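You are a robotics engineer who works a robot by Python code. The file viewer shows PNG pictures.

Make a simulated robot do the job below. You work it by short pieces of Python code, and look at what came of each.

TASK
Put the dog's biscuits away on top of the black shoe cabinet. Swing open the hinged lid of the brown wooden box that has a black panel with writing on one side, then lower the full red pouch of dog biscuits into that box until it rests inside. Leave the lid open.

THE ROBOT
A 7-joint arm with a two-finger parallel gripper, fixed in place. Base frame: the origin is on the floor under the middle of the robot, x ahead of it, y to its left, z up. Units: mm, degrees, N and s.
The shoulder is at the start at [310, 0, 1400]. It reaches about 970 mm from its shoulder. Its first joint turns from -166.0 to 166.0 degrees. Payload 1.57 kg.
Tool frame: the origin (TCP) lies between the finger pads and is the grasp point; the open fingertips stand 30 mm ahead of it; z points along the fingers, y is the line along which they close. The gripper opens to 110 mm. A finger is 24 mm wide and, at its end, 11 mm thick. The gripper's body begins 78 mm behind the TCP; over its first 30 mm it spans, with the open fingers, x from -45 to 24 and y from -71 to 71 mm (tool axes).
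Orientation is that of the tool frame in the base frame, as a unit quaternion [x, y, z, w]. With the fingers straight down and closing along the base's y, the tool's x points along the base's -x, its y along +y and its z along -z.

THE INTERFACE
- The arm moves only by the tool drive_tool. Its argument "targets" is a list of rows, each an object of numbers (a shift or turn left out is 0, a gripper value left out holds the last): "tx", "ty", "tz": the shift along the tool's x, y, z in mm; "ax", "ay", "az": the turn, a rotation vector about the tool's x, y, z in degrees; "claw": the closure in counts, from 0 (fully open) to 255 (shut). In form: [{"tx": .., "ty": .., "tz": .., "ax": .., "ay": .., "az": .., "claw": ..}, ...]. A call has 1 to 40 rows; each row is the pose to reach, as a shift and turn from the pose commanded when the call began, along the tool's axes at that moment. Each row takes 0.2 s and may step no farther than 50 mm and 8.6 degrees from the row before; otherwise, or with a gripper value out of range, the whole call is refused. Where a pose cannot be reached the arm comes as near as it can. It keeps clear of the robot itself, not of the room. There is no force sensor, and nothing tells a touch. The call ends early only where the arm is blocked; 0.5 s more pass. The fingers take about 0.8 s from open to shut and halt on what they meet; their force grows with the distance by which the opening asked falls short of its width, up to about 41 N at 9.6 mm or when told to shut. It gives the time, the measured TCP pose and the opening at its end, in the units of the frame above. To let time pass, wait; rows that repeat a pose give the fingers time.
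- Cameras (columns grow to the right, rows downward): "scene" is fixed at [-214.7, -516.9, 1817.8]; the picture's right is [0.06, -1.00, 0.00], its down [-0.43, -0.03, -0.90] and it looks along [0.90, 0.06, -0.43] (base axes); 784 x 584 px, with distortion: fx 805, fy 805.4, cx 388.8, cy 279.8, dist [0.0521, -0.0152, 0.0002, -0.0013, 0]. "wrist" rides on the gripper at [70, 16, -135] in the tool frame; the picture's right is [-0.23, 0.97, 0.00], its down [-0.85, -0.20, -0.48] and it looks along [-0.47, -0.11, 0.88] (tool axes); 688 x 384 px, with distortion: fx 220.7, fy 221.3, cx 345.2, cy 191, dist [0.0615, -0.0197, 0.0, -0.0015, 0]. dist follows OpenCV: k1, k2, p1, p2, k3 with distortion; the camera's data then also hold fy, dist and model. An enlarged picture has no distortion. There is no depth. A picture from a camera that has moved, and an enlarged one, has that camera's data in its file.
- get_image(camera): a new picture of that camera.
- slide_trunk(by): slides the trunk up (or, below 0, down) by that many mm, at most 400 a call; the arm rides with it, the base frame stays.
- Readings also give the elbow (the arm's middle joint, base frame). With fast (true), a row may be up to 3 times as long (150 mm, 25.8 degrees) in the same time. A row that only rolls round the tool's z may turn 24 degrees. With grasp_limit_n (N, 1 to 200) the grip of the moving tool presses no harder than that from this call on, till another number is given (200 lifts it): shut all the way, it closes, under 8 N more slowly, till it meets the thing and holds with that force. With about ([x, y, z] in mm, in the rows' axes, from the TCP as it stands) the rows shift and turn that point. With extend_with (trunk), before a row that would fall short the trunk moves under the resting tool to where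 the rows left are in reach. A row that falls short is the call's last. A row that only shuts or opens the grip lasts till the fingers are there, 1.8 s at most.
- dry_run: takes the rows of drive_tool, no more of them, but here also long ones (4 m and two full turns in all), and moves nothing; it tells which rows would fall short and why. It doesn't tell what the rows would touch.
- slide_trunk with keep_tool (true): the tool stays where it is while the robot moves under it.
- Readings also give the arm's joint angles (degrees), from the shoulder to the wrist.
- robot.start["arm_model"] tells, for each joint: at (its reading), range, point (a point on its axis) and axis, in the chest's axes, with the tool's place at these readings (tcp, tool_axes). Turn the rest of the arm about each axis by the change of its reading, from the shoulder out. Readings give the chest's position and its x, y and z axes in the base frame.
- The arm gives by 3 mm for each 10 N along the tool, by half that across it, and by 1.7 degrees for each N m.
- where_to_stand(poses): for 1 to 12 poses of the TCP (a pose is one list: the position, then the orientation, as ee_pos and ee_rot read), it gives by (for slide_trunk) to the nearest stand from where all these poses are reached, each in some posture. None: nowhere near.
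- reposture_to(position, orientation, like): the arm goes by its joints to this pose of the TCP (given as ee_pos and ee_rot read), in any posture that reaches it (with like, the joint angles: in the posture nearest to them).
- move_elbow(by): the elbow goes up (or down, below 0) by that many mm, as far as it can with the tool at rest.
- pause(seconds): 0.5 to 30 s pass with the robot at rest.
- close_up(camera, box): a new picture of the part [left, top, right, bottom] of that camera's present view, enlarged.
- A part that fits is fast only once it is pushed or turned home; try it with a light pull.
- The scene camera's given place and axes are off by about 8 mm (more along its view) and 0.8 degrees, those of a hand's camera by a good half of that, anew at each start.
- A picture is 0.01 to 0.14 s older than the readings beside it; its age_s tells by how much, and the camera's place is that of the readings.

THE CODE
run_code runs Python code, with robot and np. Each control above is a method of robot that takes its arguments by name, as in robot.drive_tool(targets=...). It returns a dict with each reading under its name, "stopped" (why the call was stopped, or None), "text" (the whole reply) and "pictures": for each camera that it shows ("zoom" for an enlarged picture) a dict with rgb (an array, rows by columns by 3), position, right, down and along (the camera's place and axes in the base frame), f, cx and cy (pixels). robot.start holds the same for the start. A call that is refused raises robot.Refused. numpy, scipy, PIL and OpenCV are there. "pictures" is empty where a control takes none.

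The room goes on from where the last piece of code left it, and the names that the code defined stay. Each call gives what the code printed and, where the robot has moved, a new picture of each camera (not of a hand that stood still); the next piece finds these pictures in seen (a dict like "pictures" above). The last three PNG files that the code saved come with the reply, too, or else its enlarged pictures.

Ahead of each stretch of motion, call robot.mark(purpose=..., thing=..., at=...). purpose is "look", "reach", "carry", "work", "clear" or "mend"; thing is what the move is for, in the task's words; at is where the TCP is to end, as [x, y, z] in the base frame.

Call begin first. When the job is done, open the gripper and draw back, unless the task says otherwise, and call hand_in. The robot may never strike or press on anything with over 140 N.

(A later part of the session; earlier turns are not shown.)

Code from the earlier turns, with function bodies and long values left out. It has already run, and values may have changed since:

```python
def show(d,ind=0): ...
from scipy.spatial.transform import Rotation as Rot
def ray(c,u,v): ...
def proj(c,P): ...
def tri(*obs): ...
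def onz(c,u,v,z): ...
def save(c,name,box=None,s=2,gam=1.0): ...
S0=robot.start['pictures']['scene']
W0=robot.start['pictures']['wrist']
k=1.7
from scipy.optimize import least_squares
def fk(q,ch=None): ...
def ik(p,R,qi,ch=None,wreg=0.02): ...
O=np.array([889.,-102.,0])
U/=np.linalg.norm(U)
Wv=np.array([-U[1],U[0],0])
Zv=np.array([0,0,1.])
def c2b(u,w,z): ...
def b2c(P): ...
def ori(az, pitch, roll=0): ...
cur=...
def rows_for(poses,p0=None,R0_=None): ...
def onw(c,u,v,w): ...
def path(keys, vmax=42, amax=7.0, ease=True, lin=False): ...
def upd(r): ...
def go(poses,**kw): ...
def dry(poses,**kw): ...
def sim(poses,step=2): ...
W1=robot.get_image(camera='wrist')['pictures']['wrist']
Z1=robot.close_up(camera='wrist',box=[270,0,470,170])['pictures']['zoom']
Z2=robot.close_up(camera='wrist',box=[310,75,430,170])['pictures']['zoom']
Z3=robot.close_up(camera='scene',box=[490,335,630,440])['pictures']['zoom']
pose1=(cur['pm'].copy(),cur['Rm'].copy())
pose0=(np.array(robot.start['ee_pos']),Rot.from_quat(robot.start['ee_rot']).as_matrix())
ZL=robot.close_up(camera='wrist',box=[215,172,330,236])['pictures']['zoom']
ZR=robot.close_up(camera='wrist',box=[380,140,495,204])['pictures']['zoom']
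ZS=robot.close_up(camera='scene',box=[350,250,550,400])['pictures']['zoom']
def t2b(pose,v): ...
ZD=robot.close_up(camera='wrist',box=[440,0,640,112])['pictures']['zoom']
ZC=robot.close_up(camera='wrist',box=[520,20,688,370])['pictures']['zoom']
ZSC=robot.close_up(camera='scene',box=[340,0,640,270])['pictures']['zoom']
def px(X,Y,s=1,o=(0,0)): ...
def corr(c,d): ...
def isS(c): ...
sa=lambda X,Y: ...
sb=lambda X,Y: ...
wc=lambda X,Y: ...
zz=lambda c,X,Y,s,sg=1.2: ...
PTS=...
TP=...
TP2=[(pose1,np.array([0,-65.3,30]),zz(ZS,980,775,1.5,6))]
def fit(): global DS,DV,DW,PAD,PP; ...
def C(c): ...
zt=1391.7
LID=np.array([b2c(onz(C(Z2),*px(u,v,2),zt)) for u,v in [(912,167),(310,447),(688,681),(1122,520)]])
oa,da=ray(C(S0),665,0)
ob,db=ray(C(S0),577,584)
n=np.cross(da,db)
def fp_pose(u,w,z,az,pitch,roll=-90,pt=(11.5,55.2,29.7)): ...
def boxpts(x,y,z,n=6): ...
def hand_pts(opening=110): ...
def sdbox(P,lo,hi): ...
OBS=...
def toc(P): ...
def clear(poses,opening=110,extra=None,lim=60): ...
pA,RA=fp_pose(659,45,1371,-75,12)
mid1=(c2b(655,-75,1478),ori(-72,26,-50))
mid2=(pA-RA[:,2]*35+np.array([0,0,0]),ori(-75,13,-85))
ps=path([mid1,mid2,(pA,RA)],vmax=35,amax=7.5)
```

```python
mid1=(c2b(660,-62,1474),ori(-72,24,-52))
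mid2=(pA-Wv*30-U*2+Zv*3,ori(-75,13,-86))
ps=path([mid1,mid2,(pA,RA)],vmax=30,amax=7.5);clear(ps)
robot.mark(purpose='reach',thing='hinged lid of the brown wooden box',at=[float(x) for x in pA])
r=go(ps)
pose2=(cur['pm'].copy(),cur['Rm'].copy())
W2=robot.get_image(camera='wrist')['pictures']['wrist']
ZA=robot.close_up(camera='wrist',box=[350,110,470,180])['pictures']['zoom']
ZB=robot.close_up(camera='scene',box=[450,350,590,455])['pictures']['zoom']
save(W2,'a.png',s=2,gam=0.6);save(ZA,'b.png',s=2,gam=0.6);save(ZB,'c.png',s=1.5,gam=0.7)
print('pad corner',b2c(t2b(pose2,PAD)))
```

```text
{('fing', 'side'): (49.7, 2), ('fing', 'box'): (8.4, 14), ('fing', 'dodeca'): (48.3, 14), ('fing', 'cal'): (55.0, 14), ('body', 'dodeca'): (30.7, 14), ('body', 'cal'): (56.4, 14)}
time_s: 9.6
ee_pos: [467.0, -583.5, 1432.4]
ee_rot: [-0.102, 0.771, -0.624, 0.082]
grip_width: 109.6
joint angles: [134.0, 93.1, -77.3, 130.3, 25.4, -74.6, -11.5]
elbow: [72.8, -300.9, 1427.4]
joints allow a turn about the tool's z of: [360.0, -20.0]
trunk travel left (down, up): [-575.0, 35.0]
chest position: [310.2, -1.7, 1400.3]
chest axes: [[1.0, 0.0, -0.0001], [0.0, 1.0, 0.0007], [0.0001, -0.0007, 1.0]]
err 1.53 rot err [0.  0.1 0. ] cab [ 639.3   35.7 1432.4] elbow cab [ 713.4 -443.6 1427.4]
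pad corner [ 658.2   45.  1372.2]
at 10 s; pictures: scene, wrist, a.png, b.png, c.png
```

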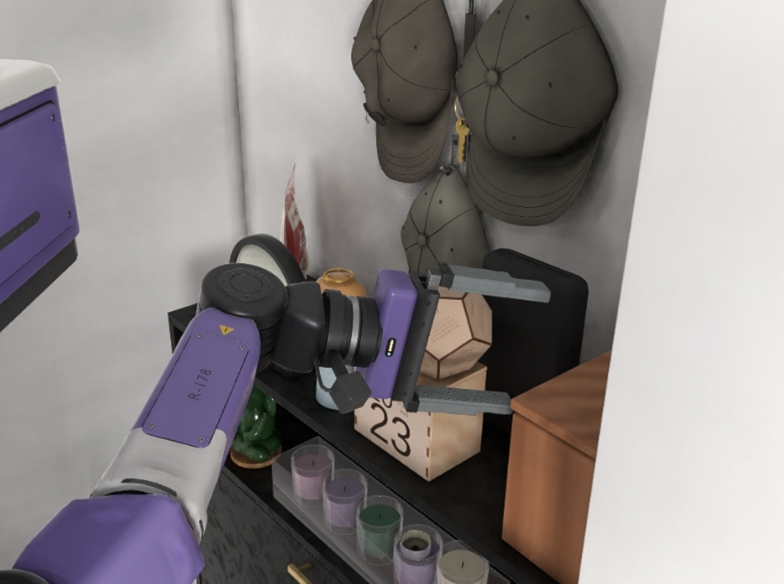

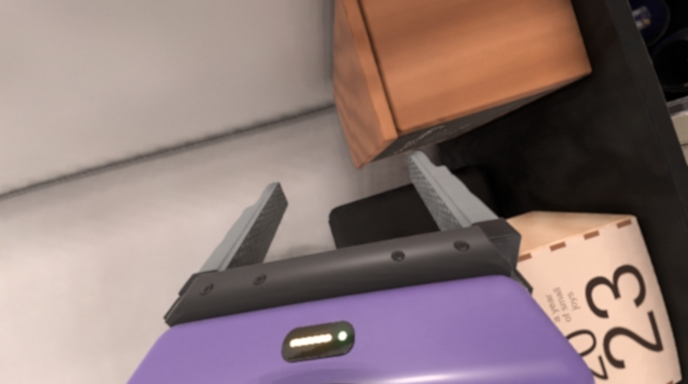

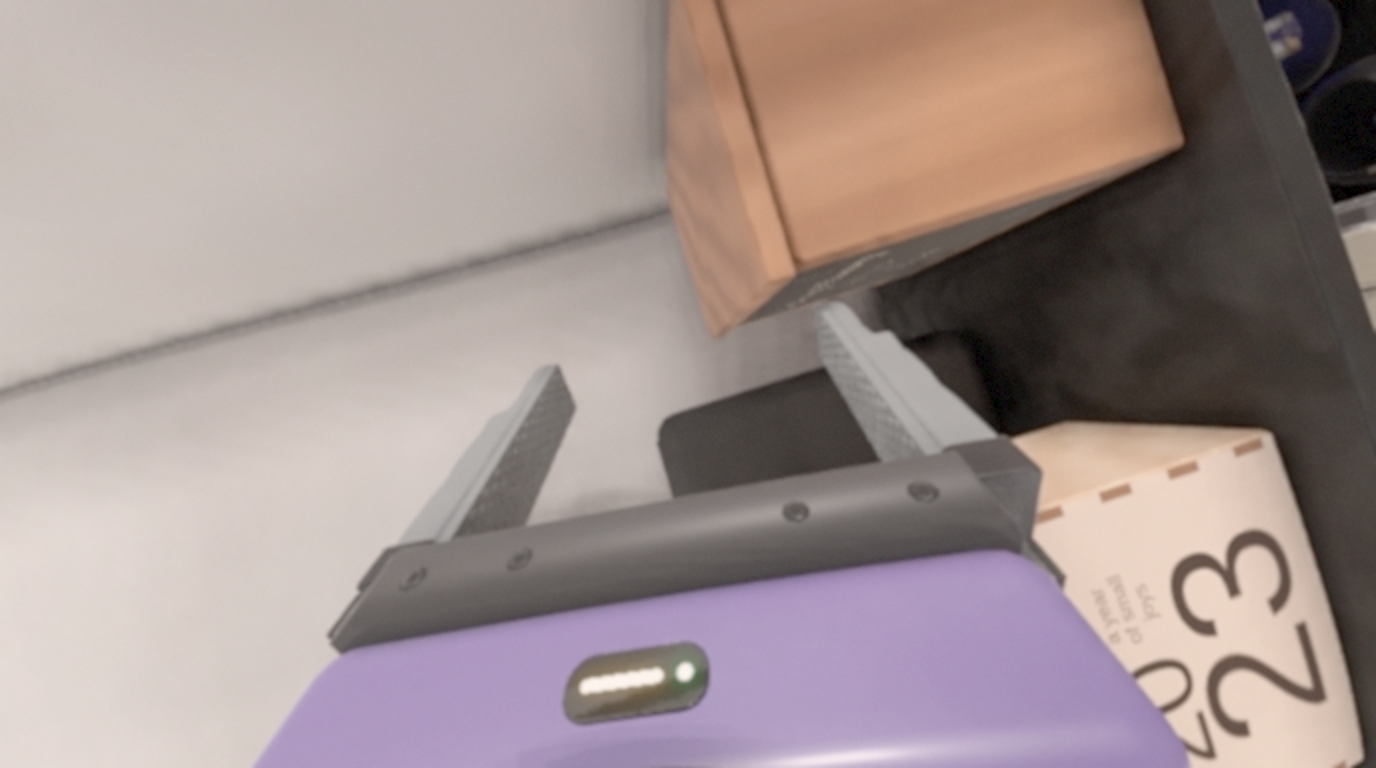

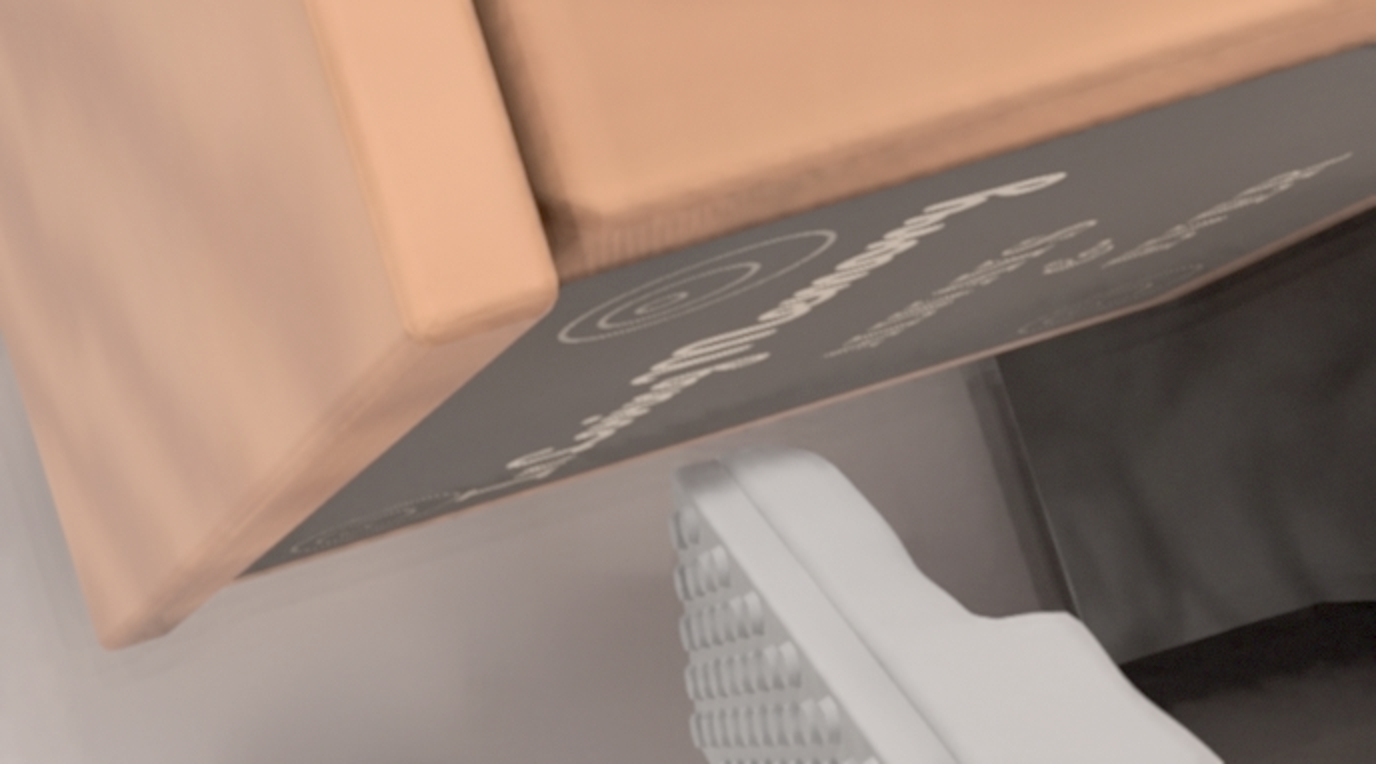

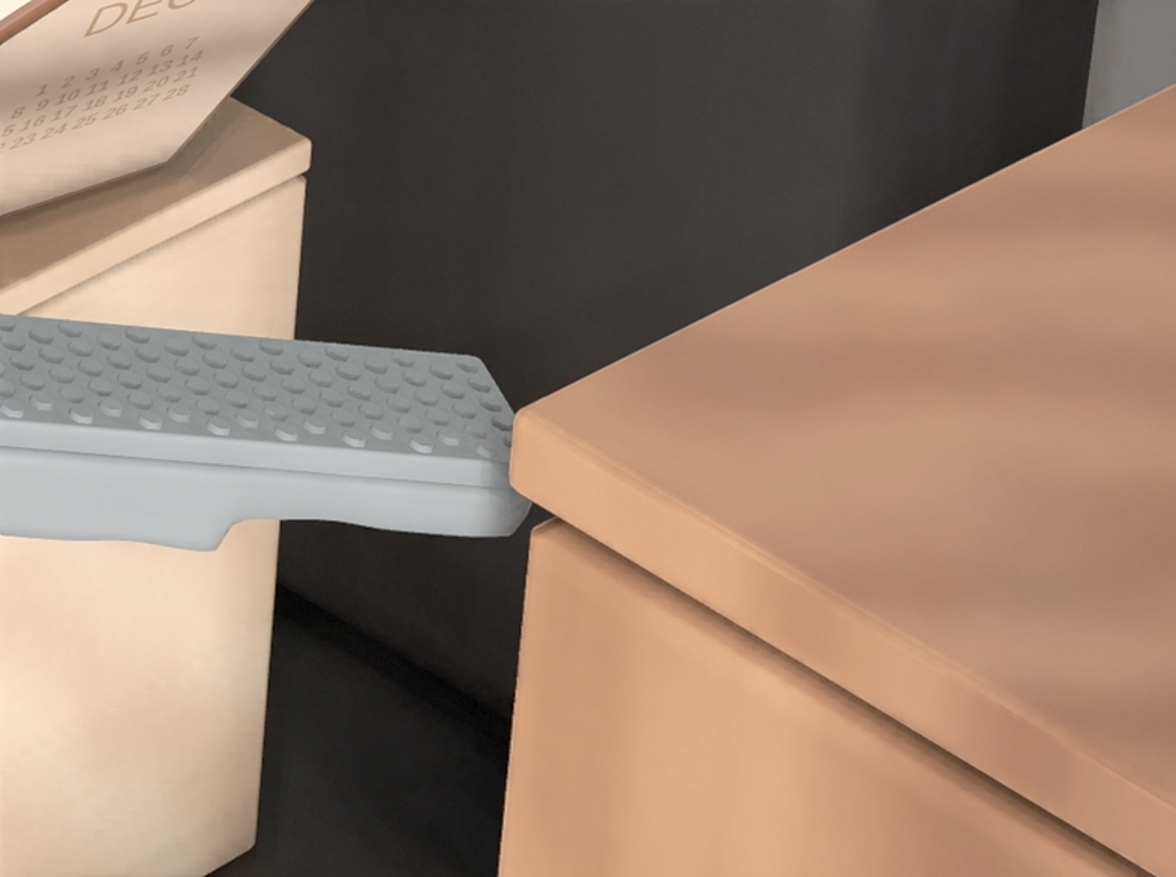

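```python
PTS['lidFLt']+= [zz(ZA,415,340,2,3)]
PTS['lidFLb']+= [zz(ZA,559,305,2,3)]
PTS['lidBLt']=[zz(ZA,105,650,2,2),zz(Z2,1123,521,2,2)]
PTS['bodyFLb']=[zz(W2,1184,144,2,0.6),zz(Z1,693,-6,2,2),(S0,*px(853,915,1.7),0.8)]
PTS['calFRb']=[zz(W2,1271,430,2,0.6),sa(447,1108)]
PTS['calBRb']=[zz(W2,1066,422,2,1),sa(704,958)]
TP.append((pose2,(-1,1),zz(ZB,480,356,1.5,2)))
fit()
print('pad corner',b2c(t2b(pose2,PAD)),proj(C(ZA),t2b(pose2,PAD))*2)
zt=PP['lidFLt'][2]
LID=np.array([b2c(onz(C(Z2),*px(u,v,2),zt)) for u,v in [(912,167),(310,447),(688,681),(1122,520)]]);print(LID)
wf=b2c(PP['lidFLb'])[1]
print('body front-left edge',[onw(C(ZA),*px(u,v,2),wf) for u,v in [(590,222),(1000,110),(1340,5)]])
print('panel start',[onw(C(ZA),*px(u,v,2),wf+8) for u,v in [(600,272),(1000,150),(1340,55)]])
print('body back-left edge',[onw(C(ZA),*px(u,v,2),wf+175) for u,v in [(240,580),(700,447),(1175,300)]])
print('body top front edge',[onw(C(ZA),*px(u,v,2),wf) for u,v in [(500,10),(560,205)]])
```

```text
scene [-3.29  4.05 17.31  0.49  0.65 -0.81] [2.73 1.5  3.4  0.11 0.21 0.18]
wrist [  1.26  -6.57 -11.53  -0.3   -0.33   0.12] [0.79 0.85 1.27 0.19 0.22 0.11]
pad [11.67 55.54 29.01]
[[-0.05  0.3  -0.13 -0.04 -0.    0.01]
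 [ 0.11  0.09  0.11 -0.01 -0.01  0.01]
 [-0.04  0.02  0.04 -0.01 -0.   -0.02]]
d1 [ 526.8   23.2 1401.9] [1.7 1.  1.1] [ 0.1 -0.5 -0.2 -0.3]
d2 [ 525.4   42.5 1438.8] [1.7 1.  1. ] [-0.   0.5  0.2  0.3]
d3 [ 554.6   74.5 1438.5] [1.6 1.  0.9] [-0.   0.2  0.1  0.2]
d4 [ 577.7   68.7 1402.6] [1.5 1.  1. ] [-0.1  0.4  0.3  0.4]
d5 [ 559.9   37.1 1380.2] [1.5 1.  1.2] [-0.2  0.7  0.3  0.5]
d6 [ 486.5   66.1 1437.7] [2.1 1.1 1.1] [-0.  -0.1 -0.  -0.1]
d7 [ 537.1  111.4 1438.8] [1.8 1.2 1. ] [-0.  -0.4 -0.2 -0.3]
calFR [ 559.9   31.4 1342.6] [1.7 1.  1.4] [-0.1  0.3  0.3  0.4]
calBR [ 560.5  115.7 1342.4] [2.2 1.2 1.6] [ 0.1 -0.2 -0.2 -0.4]
e1 [ 547.3  197.4 1641.7] [2.6 1.6 1.2] [0.2 0.4 0.3 0.4]
e2 [ 514.2  186.9 1580.7] [2.6 1.5 1.1] [-0.  -0.1 -0.1 -0.1]
e3 [ 503.   205.9 1702.8] [2.7 1.6 1.4] [0. 0. 0. 0.]
e4 [ 459.7  210.  1703.1] [2.9 1.7 1.4] [0.1 0.1 0.1 0.1]
e5 [ 396.8  225.1 1401.9] [4.3 1.8 1.9] [-0.  -0.3 -0.1 -0.1]
e6 [ 363.2  235.4 1456.7] [4.9 1.9 1.8] [0. 0. 0. 0.]
btn2 [ 484.1  178.7 1641.5] [3.3 1.7 1.3] [-0. -0. -0. -0.]
btn3 [ 346.3  220.5 1400.9] [6.9 2.1 2.9] [0.1 0.3 0.2 0.2]
screw [ 347.9  273.9 1526.5] [5.  2.  1.4] [-0.1 -0.1 -0.1 -0.1]
lidFLt [ 667.9   24.4 1392.3] [0.8 0.9 0.8] [-0.6 -0.8  0.1 -0.5  0.1 -0. ]
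lidFLb [ 667.5   24.6 1382.3] [0.8 0.9 0.8] [-0.1 -0.1  0.  -0.2  0.2 -0.1]
bodyFLt [ 671.4   24.2 1378.3] [1.4 0.9 1.2] [ 0.1  0.2 -0.   0.1]
c1 [ 297.9   65.4 1082.9] [2.8 2.1 2.7] [ 0.3 -0.3  0.4 -0.8]
c2 [ 370.7   64.3 1082.8] [2.9 1.9 2.7] [-0.2  0.2 -0.2  0.3]
c3 [ 443.8   63.3 1083.9] [3.  1.8 2.8] [-0.  0. -0.  0.]
hand [349.7 -16.1 978.8] [3.  2.  3.4] [-0.4  0.3 -0.6  1. ]
pT1 [  27.3  242.9 1426.8] [2.5 2.8 1.9] [ 0.1 -0.2  0.  -0.1]
pT2 [ 129.1  151.  1426.9] [2.  3.  1.9] [ 0.1 -0.2  0.  -0.1]
lidBLt [ 675.8  202.6 1391.7] [4.1 4.7 1.6] [ 0.   0.1 -0.2  0.1]
bodyFLb [ 672.    23.6 1230.8] [1.2 1.4 2.1] [ 0.1  0.2 -1.6 -0.5  0.6 -0.6]
calFRb [ 563.2   28.1 1231.6] [2.4 1.2 2.6] [-0.3 -0.  -0.3  0.3]
calBRb [ 563.7  112.1 1231.1] [3.8 1.5 3.1] [-0.1  0.  -0.   0. ]
[-0.1 -0.2  0.  -0.1 -0.1 -0.2  0.4 -0.  -1.5  0.4  1.3 -1.2 -0.3  0.9]
pad corner [ 657.9   44.3 1372. ] [[652.8 466.8]]
[[ 667.9   25.5 1392.3]
 [ 784.7   18.2 1392.3]
 [ 792.7  196.9 1392.3]
 [ 675.4  200.5 1392.3]]
body front-left edge [array([ 672.1,   24.6, 1378.7]), array([ 671.5,   24.6, 1349.8]), array([ 671.8,   24.6, 1325. ])]
panel start [array([ 670.5,   32.6, 1375.9]), array([ 670.7,   32.6, 1346. ]), array([ 670.2,   32.6, 1320.2])]
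body back-left edge [array([ 679.3,  199.6, 1371.4]), array([ 678.4,  199.6, 1303.7]), array([ 678.8,  199.6, 1231.4])]
body top front edge [array([ 687.3,   24.6, 1380. ]), array([ 673.8,   24.6, 1380.2])]
at 10 s; pictures: none, as the robot has not moved
```

```python
def camR(c):
    Rm=np.stack([c['right'],c['down'],c['along']],1).astype(float);u_,_,vt=np.linalg.svd(Rm);return u_@vt
with np.printoptions(precision=4):
    for c,po in ((W0,pose0),(W1,pose1),(ZR,pose1),(W2,pose2),(ZA,pose2)):
        print(po[1].T@(np.array(c['position'])-po[0]),Rot.from_matrix(po[1].T@camR(c)).as_rotvec(degrees=True))
print(W2['position'],ZA['position'],seen['wrist']['position'])
```

```text
[  69.8353   17.5604 -134.2   ] [-20.3171 -25.7972 100.6495]
[  70.8386   17.393  -135.5401] [-20.3341 -25.7865 100.7026]
[  70.8386   17.393  -135.5401] [-20.3341 -25.7865 100.7026]
[  70.5276   18.4438 -135.596 ] [-20.3909 -25.7522 100.6483]
[  70.5276   18.4438 -135.596 ] [-20.3909 -25.7522 100.6483]
[ 363.5 -470.  1442.7] [ 363.5 -470.  1442.7] [ 363.5 -470.  1442.7]
at 10 s; pictures: none, as the robot has not moved
```

```python
MP=pose1[1].T@(np.array(W1['position'])-pose1[0]);MR=pose1[1].T@camR(W1)
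def toolpose(c):
    R=camR(c)@MR.T;return np.array(c['position'])-R@MP,R
pose2=toolpose(W2);TP[-1]=(pose2,)+TP[-1][1:]
import io,contextlib
with contextlib.redirect_stdout(io.StringIO()): fit()
print(PAD,[ (n,b2c(PP[n])) for n in ('lidFLt','lidFLb','bodyFLb','lidBLt')],'pad',b2c(t2b(pose2,PAD)))
pB=cur['p']+U*12.8+Zv*4
ps=[(cur['p']+U*6+Zv*1,RA,0),(cur['p']+U*11+Zv*2.5,RA,0),(pB,RA,0)]
robot.mark(purpose='reach',thing='hinged lid of the brown wooden box',at=[float(x) for x in pB])
r=go(ps)
ZA2=robot.close_up(camera='wrist',box=[350,110,470,180])['pictures']['zoom']
save(ZA2,'b.png',s=2,gam=0.6)
print('pad',b2c(t2b(toolpose(ZA2),PAD)))
```

```text
[11.7 55.4 29.3] [('lidFLt', array([ 668. ,   24.3, 1392. ])), ('lidFLb', array([ 667.6,   24.5, 1382. ])), ('bodyFLb', array([ 672.2,   23.5, 1230.6])), ('lidBLt', array([ 675.9,  202.6, 1391.2]))] pad [ 657.6   44.4 1370.9]
time_s: 10.6
ee_pos: [458.2, -592.8, 1435.6]
ee_rot: [-0.102, 0.77, -0.624, 0.081]
grip_width: 109.6
joint angles: [135.0, 93.2, -76.7, 128.7, 26.4, -72.4, -12.9]
elbow: [64.2, -292.8, 1434.0]
joints allow a turn about the tool's z of: [360.0, -20.0]
trunk travel left (down, up): [-575.0, 35.0]
chest position: [310.2, -1.7, 1400.3]
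chest axes: [[1.0, 0.0, -0.0001], [0.0, 1.0, 0.0007], [0.0001, -0.0007, 1.0]]
err 1.03 rot err [-0.1  0.1 -0. ] cab [ 652.1   36.  1435.6] elbow cab [ 713.7 -455.4 1434. ]
pad [ 670.7   45.6 1376.9]
at 11 s; pictures: scene, wrist, b.png
```

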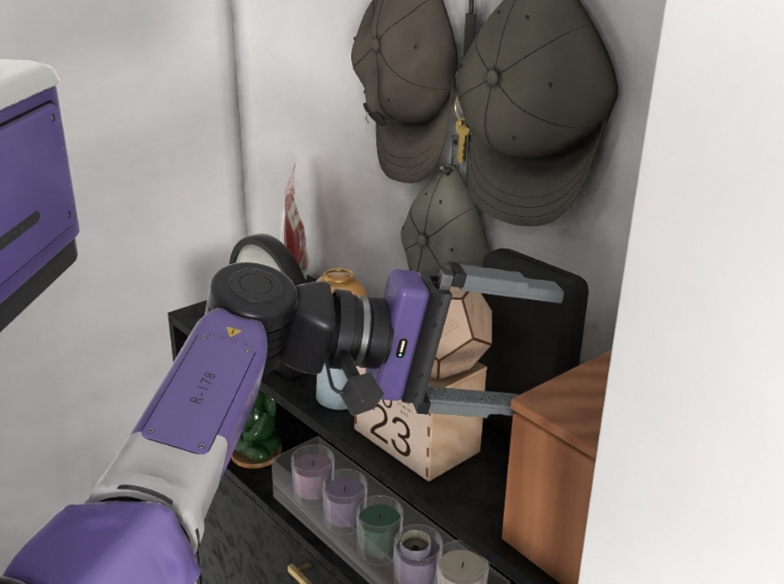

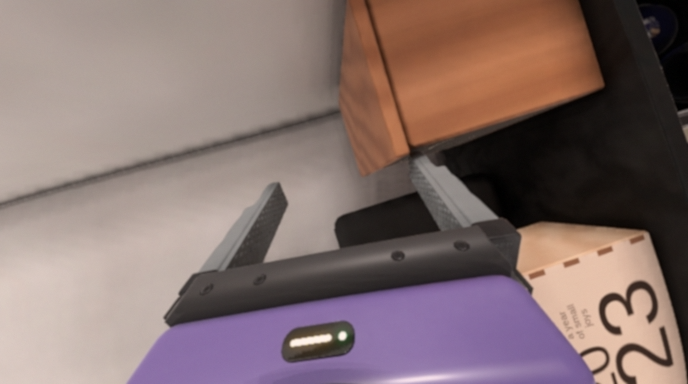

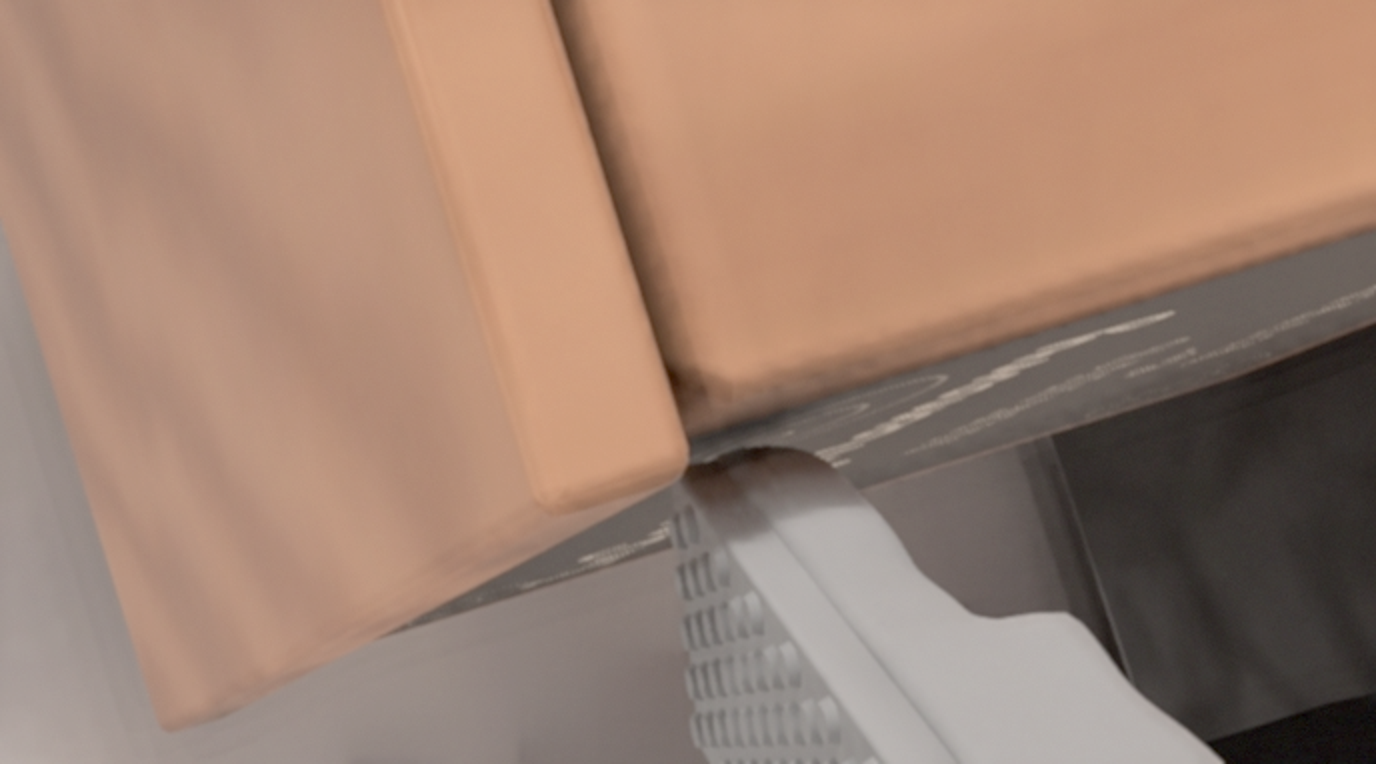

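```python
p0=cur['p'].copy()
ps=[(p0+U*du+Zv*dz,RA,0) for du,dz in [(0.9,3),(1.2,8),(1.4,14),(2.0,19),(4.5,24),(8,28)]]
robot.mark(purpose='work',thing='hinged lid of the brown wooden box',at=[float(x) for x in ps[-1][0]])
r=go(ps)
ZA3=robot.close_up(camera='wrist',box=[300,0,560,200])['pictures']['zoom']
ZB3=robot.close_up(camera='scene',box=[470,320,630,450])['pictures']['zoom']
save(ZA3,'b.png',s=2,gam=0.6);save(ZB3,'c.png',s=1.5,gam=0.7)
print('pad',b2c(t2b(toolpose(ZA3),PAD)))
```

```text
time_s: 12.2
ee_pos: [452.5, -598.8, 1463.5]
ee_rot: [-0.101, 0.771, -0.623, 0.083]
grip_width: 109.6
joint angles: [135.6, 96.1, -73.6, 126.4, 31.2, -70.8, -14.5]
elbow: [65.8, -290.1, 1449.6]
joints allow a turn about the tool's z of: [360.0, -20.0]
trunk travel left (down, up): [-575.0, 35.0]
chest position: [309.8, -0.4, 1399.5]
chest axes: [[1.0, 0.0, -0.0001], [0.0, 1.0, 0.0007], [0.0001, -0.0007, 1.0]]
err 0.81 rot err [ 0.1 -0.1  0. ] cab [ 660.3   36.1 1463.5] elbow cab [ 710.6 -456.1 1449.6]
pad [ 678.9   45.  1404.4]
at 12 s; pictures: scene, wrist, b.png, c.png
```

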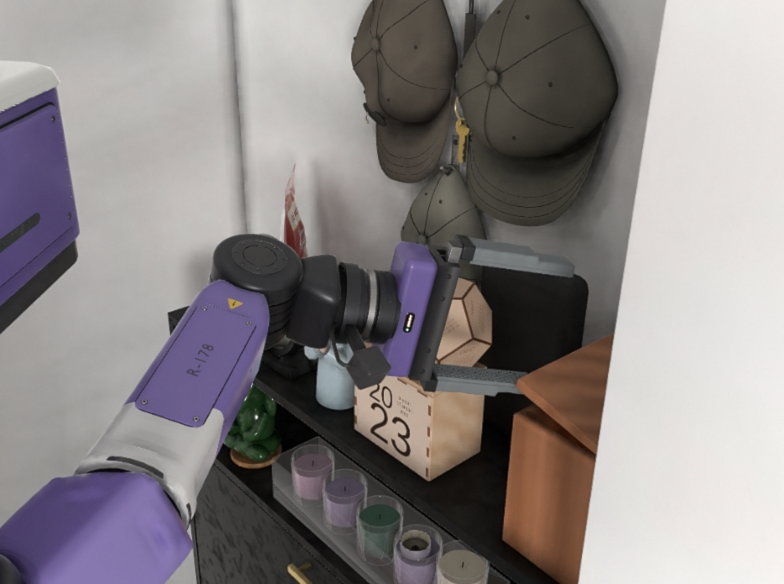

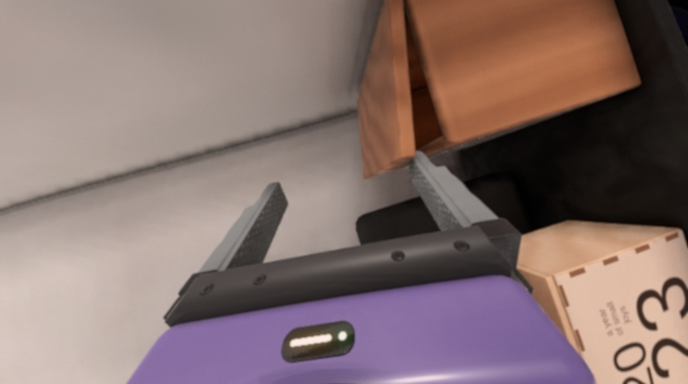

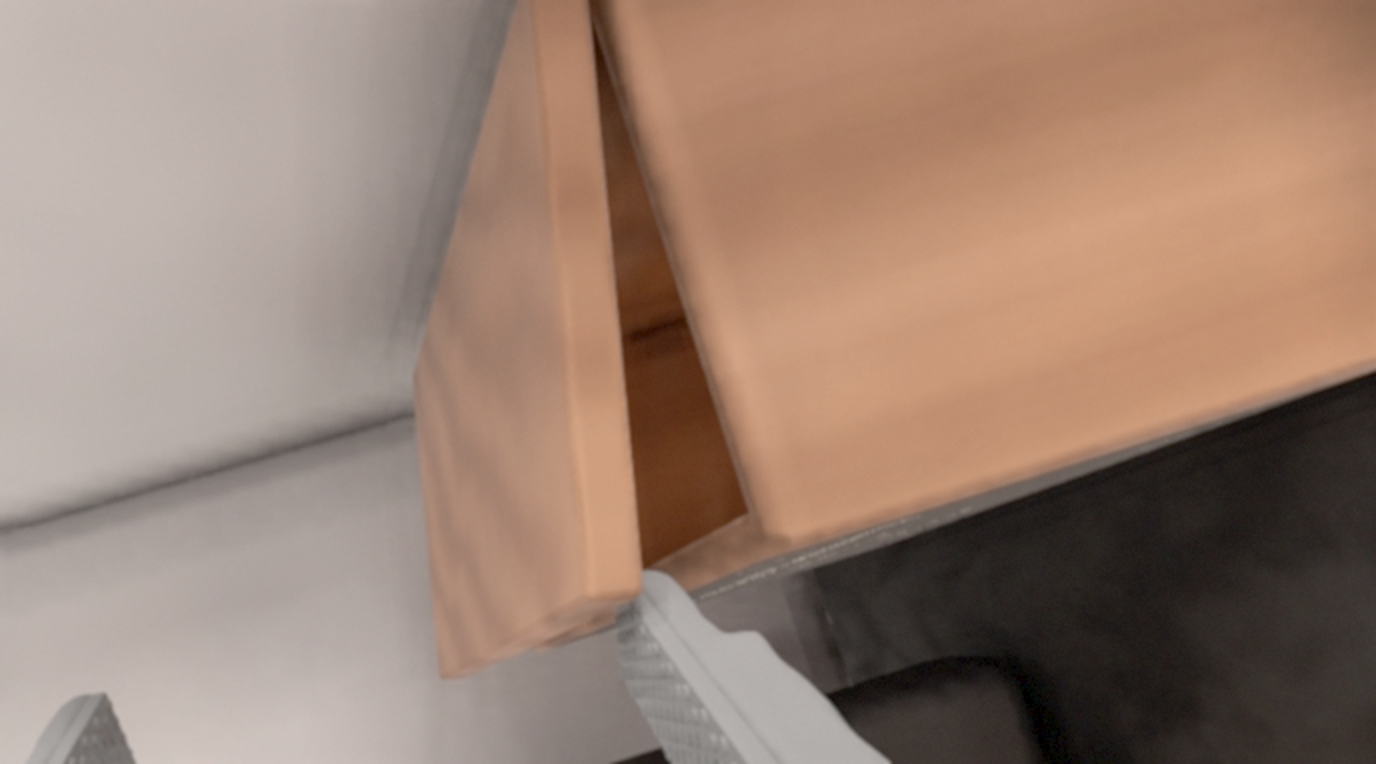

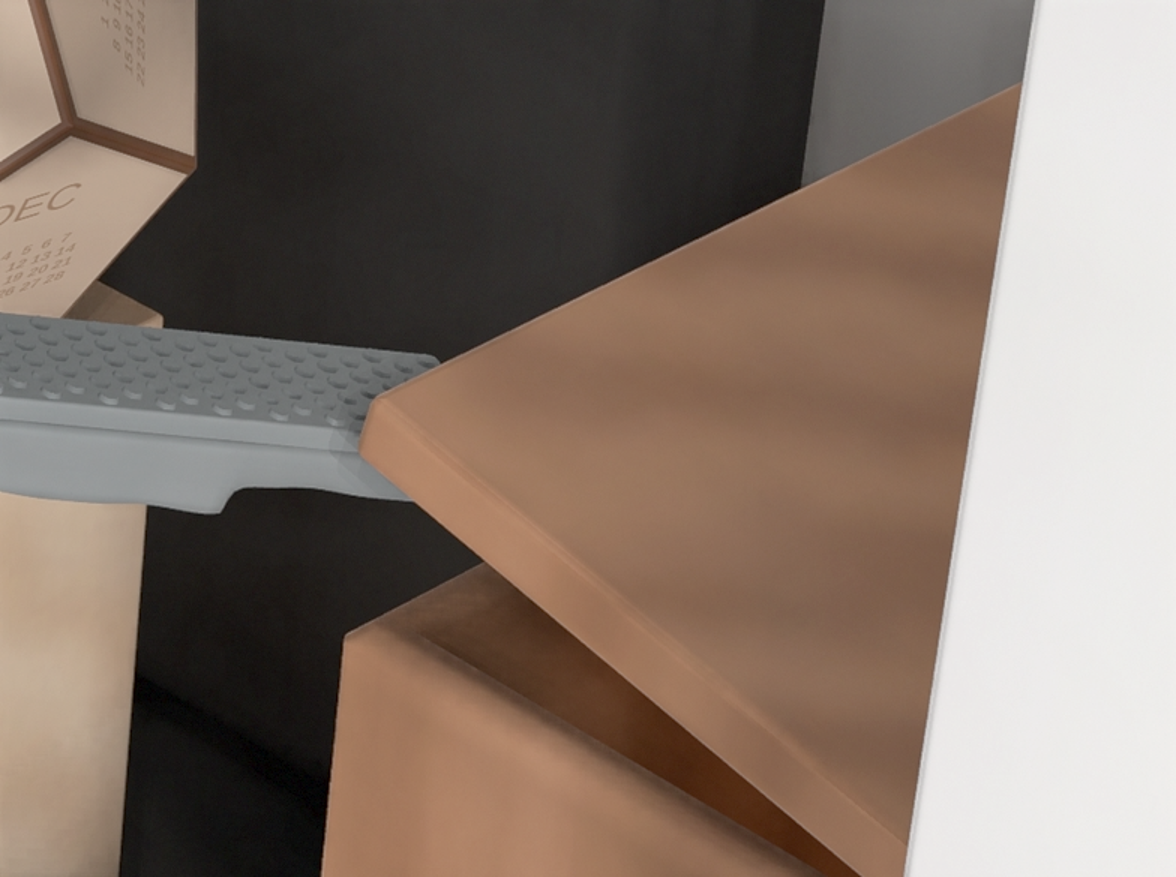

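```python
HU,HZ=786.0,1382.0
off=b2c(t2b((cur['p'],cur['R']),PAD));print('cmd pad',off)
def arcpose(th,rad,pitch,az=-75,w=None):
    t=np.radians(th);u=HU-rad*np.cos(t);z=HZ+rad*np.sin(t)
    w=45-(u-679)*0.04 if w is None else w
    p,R=fp_pose(u,w,z,az,pitch,pt=PAD);return (p,R,0)
ths=[15,20,26,33,40,47,54,61,68,74,79,83,85]
ps=[arcpose(t,np.interp(t,[12,40,90],[109,101,100]),np.interp(t,[12,85],[12,2])) for t in ths]
dry(ps);clear(ps);sim(ps,4)
```

```text
cmd pad [ 679.7   44.6 1402.8]
13 every row is in reach
{('fing', 'box'): (7.5, 0), ('body', 'dodeca'): (52.4, 0), ('fing', 'side'): (27.0, 12)}
0 [ 662.5   35.7 1470.2] [135.5  96.3 -73.4 126.   31.1 -70.5 -14.6] 0.0 elb [ 712.6 -456.1 1452.9]
4 [ 687.8   31.5 1506. ] [137.8  97.  -70.7 123.2  31.4 -66.1 -17.1] 0.0 elb [ 712.5 -471.8 1459.5]
8 [ 725.6   26.6 1532.6] [140.4  96.2 -69.4 119.1  30.1 -59.5 -19.9] 0.0 elb [ 713.4 -489.3 1455.1]
12 [ 753.3   23.4 1538.2] [141.9  94.6 -69.5 116.3  28.1 -54.7 -21.4] 0.0 elb [ 714.6 -499.1 1444.1]
at 12 s; pictures: scene, wrist
```

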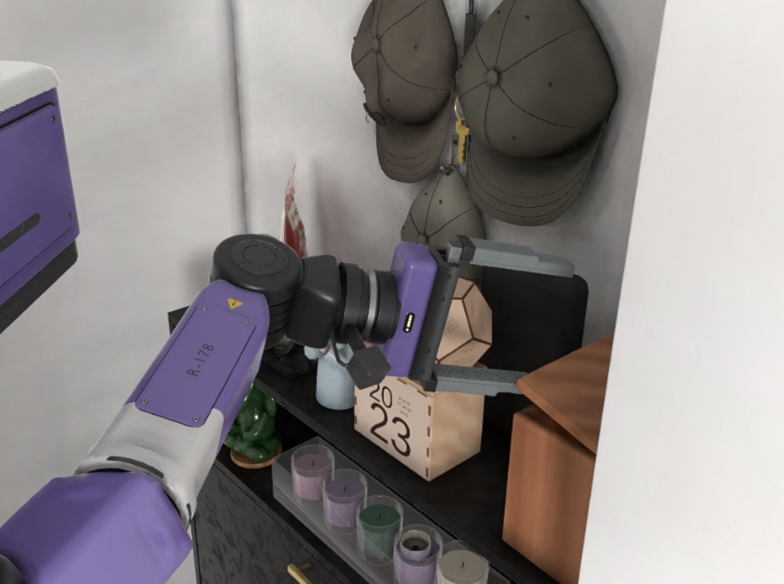

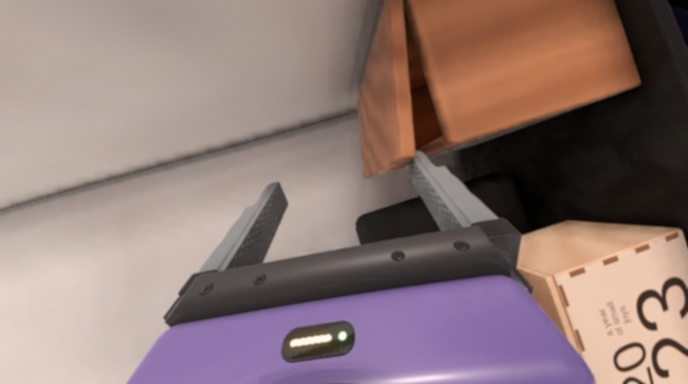

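```python
robot.mark(purpose='work',thing='hinged lid of the brown wooden box',at=[float(x) for x in ps[-1][0]])
r=go(ps)
W4=robot.get_image(camera='wrist')['pictures']['wrist']
ZA4=robot.close_up(camera='wrist',box=[340,70,640,290])['pictures']['zoom']
save(W4,'a.png',s=2,gam=0.6);save(ZA4,'b.png',s=2,gam=0.6)
print('pad',b2c(t2b(toolpose(W4),PAD)))
```

```text
time_s: 15.1
ee_pos: [379.6, -659.6, 1537.1]
ee_rot: [-0.095, 0.714, -0.687, 0.092]
grip_width: 109.6
joint angles: [141.9, 94.9, -69.3, 115.7, 28.8, -54.2, -21.9]
elbow: [33.6, -260.3, 1445.0]
joints allow a turn about the tool's z of: [360.0, -20.0]
trunk travel left (down, up): [-575.0, 35.0]
chest position: [309.7, -0.5, 1399.1]
chest axes: [[1.0, 0.0, -0.0001], [0.0, 1.0, 0.0008], [0.0001, -0.0008, 1.0]]
err 3.67 rot err [0.2 0.  0.2] cab [ 754.8   26.6 1537.1] elbow cab [ 711.9 -500.  1445. ]
pad [ 777.2   43.4 1484. ]
at 15 s; pictures: scene, wrist, a.png, b.png
```

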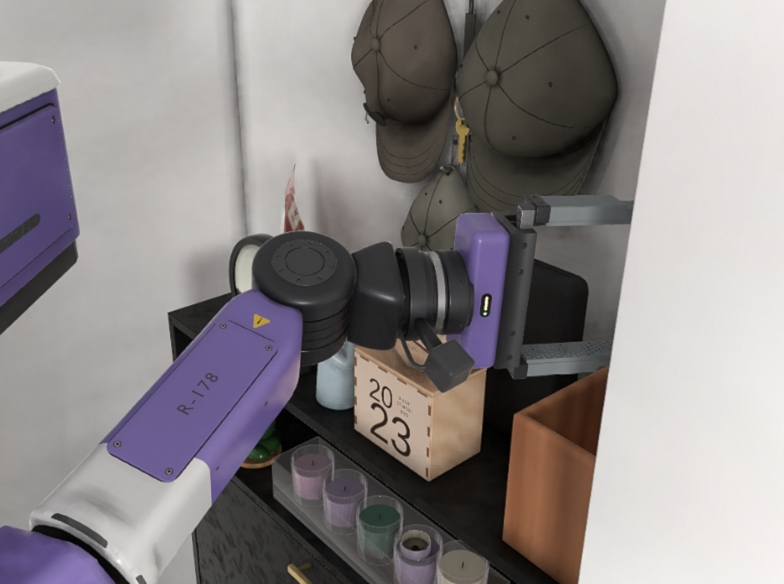

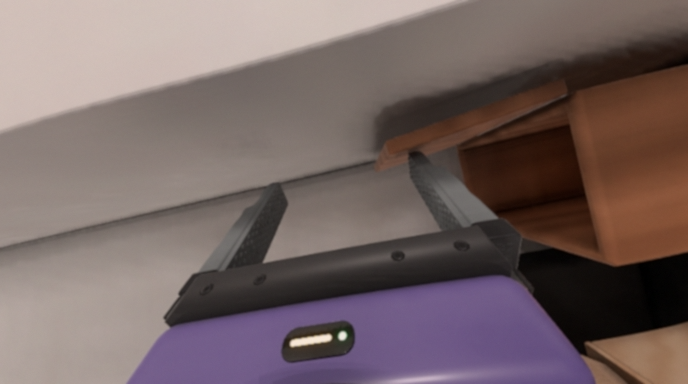

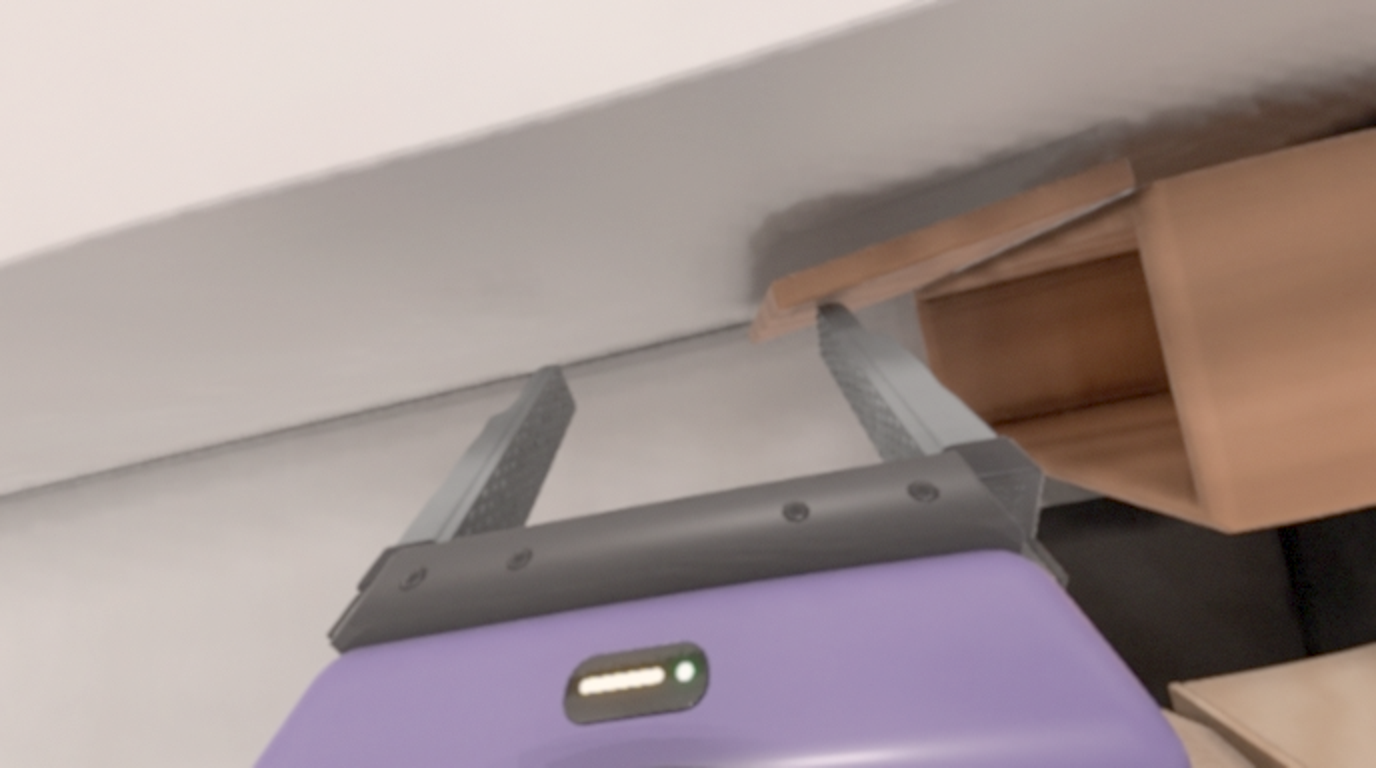

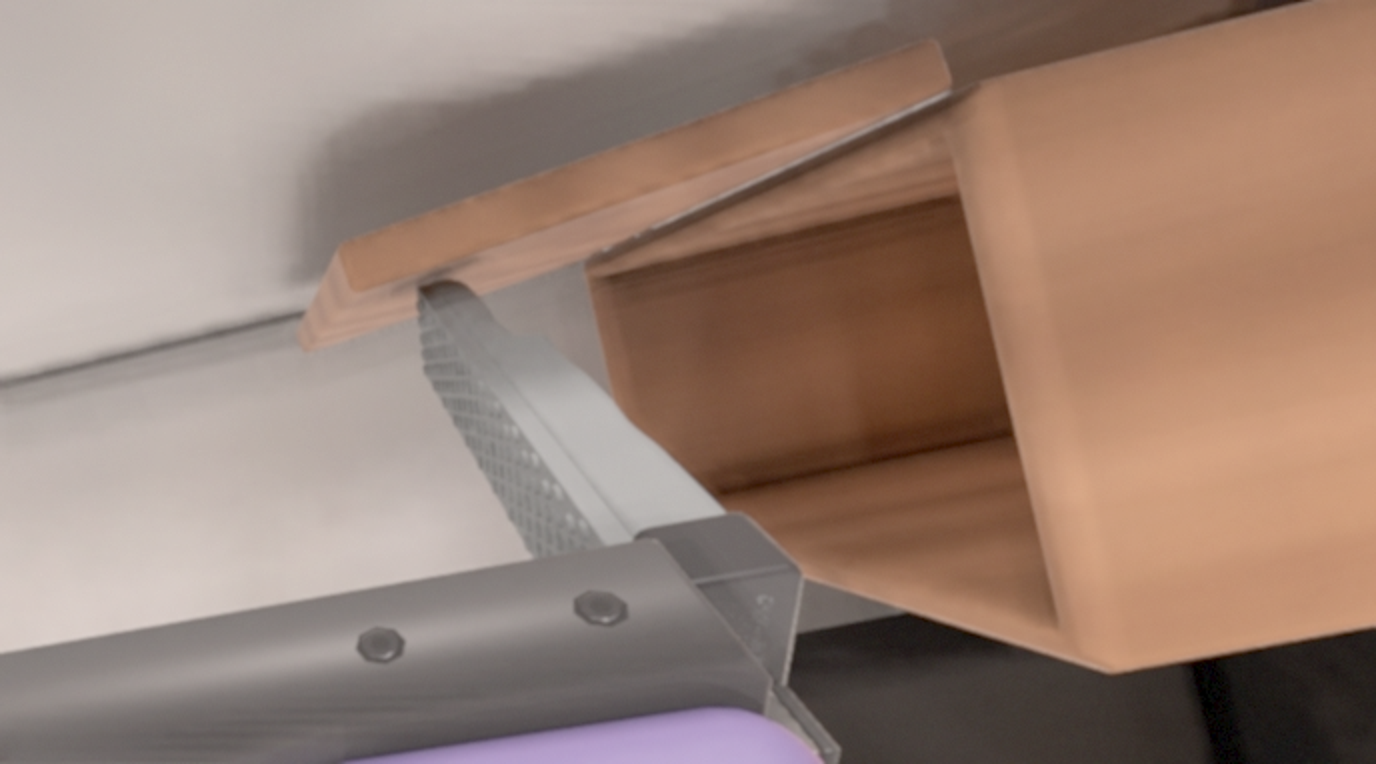

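```python
c=C(ZA4)
a=[onw(c,*px(u,v,2),18.5) for u,v in [(352,292),(339,246),(952,88),(936,38)]];print(a)
print('angle',np.degrees(np.arctan2(a[0][2]-a[2][2],a[2][0]-a[0][0])))
print('far tip',onw(c,*px(310,350,2),198),onw(c,*px(298,338,2),198))
print('rim',[b2c(onz(c,*px(u,v,2),1380)) for u,v in [(1113,673),(975,85),(585,262),(1058,628),(945,125),(803,578)]])
def vline(obs):
    # vertical line from several (cam,u,v): least squares in plan
    A=[];b=[]
    for c_,u,v in obs:
        o,d=ray(C(c_),u,v);n=np.array([-d[1],d[0]]);n/=np.linalg.norm(n);A.append(n);b.append(n@o[:2])
    x=np.linalg.lstsq(np.array(A),np.array(b),rcond=None)[0];return b2c([x[0],x[1],0]),np.array(A)@x-np.array(b)
print('outer',vline([(W1,258,0),(W1,270,100),(W1,288,255),(W4,*px(0,266,2)),(W4,*px(500,128,2)),(W4,*px(935,0,2)),(S0,622,300)]))
print('inner',vline([(W1,383,200),(W1,391,238),(W4,*px(0,497,2)),(W4,*px(700,334,2)),(W2,*px(0,397,2)),(W2,*px(660,211,2))]))
print('body bottom now',proj(C(seen['scene']),PP['bodyFLb']))
```

```text
[array([ 775.8,   18.5, 1502.1]), array([ 785.4,   18.5, 1502.6]), array([ 787.3,   18.5, 1385.6]), array([ 797.2,   18.5, 1386.1])]
angle 84.38518320415645
far tip [ 783.6  198.  1498.7] [ 789.8  198.  1502.5]
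rim [array([ 673.4,   24. , 1380. ]), array([ 787.2,   20.3, 1380. ]), array([ 793.6,  198. , 1380. ]), array([ 679.9,   32.5, 1380. ]), array([ 782.6,   28.2, 1380. ]), array([ 676.2,  108.1, 1380. ])]
outer (array([809.9, -56.5,   0. ]), array([-0.4,  0.3, -0.3,  0.1,  0.2,  0.2, -0.1]))
inner (array([810.6, 271.6,   0. ]), array([ 0.3,  1.4, -0.2,  0. , -3.4,  1.8]))
body bottom now [[501.8 537.1]]
at 15 s; pictures: none, as the robot has not moved
```

```python
p0=cur['p'].copy();Rk=cur['R'].copy()
ps=[(p0+U*du,Rk,0) for du in (3,7,10.5,13,14)]
robot.mark(purpose='work',thing='hinged lid of the brown wooden box',at=[float(x) for x in ps[-1][0]])
r=go(ps)
ZA5=robot.close_up(camera='wrist',box=[340,70,640,290])['pictures']['zoom']
save(ZA5,'a.png',s=2,gam=0.6)
print('pad',b2c(t2b(toolpose(ZA5),PAD)))
p0=cur['p'].copy()
ps=[(p0+U*du+Wv*dw+Zv*dz,Rk,0) for du,dw,dz in [(-6,-2,1),(-20,-9,5),(-34,-20,10)]]
robot.mark(purpose='clear',thing='hinged lid of the brown wooden box',at=[float(x) for x in ps[-1][0]])
r=go(ps)
W6=robot.get_image(camera='wrist')['pictures']['wrist']
ZA6=robot.close_up(camera='wrist',box=[340,40,640,260])['pictures']['zoom']
save(ZA6,'b.png',s=2,gam=0.6)
```

```text
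time_s: 16.3
ee_pos: [368.4, -667.5, 1539.3]
ee_rot: [-0.095, 0.714, -0.687, 0.093]
grip_width: 109.6
joint angles: [142.4, 94.6, -69.4, 114.1, 29.4, -52.1, -23.1]
elbow: [32.1, -256.9, 1441.9]
joints allow a turn about the tool's z of: [360.0, -20.0]
trunk travel left (down, up): [-575.0, 35.0]
chest position: [309.7, -0.5, 1399.1]
chest axes: [[1.0, 0.0, -0.0001], [0.0, 1.0, 0.0008], [0.0001, -0.0008, 1.0]]
err 1.67 rot err [ 0.2 -0.1  0.3] cab [ 768.3   24.1 1539.3] elbow cab [ 710.5 -503.4 1441.9]
pad [ 791.4   42.3 1481.5]
time_s: 17.5
ee_pos: [377.3, -630.0, 1549.1]
ee_rot: [-0.094, 0.714, -0.688, 0.092]
grip_width: 109.6
joint angles: [144.2, 95.9, -67.2, 120.4, 30.8, -57.1, -20.9]
elbow: [23.9, -250.7, 1450.9]
joints allow a turn about the tool's z of: [360.0, -10.0]
trunk travel left (down, up): [-575.0, 35.0]
chest position: [310.3, -1.7, 1398.7]
chest axes: [[1.0, 0.0, -0.0001], [0.0, 1.0, 0.0007], [0.0001, -0.0007, 1.0]]
err 2.33 rot err [ 0.1 -0.1  0.1] cab [ 735.3    4.2 1549.1] elbow cab [ 711.8 -513.6 1450.9]
at 17 s; pictures: scene, wrist, a.png, b.png
```

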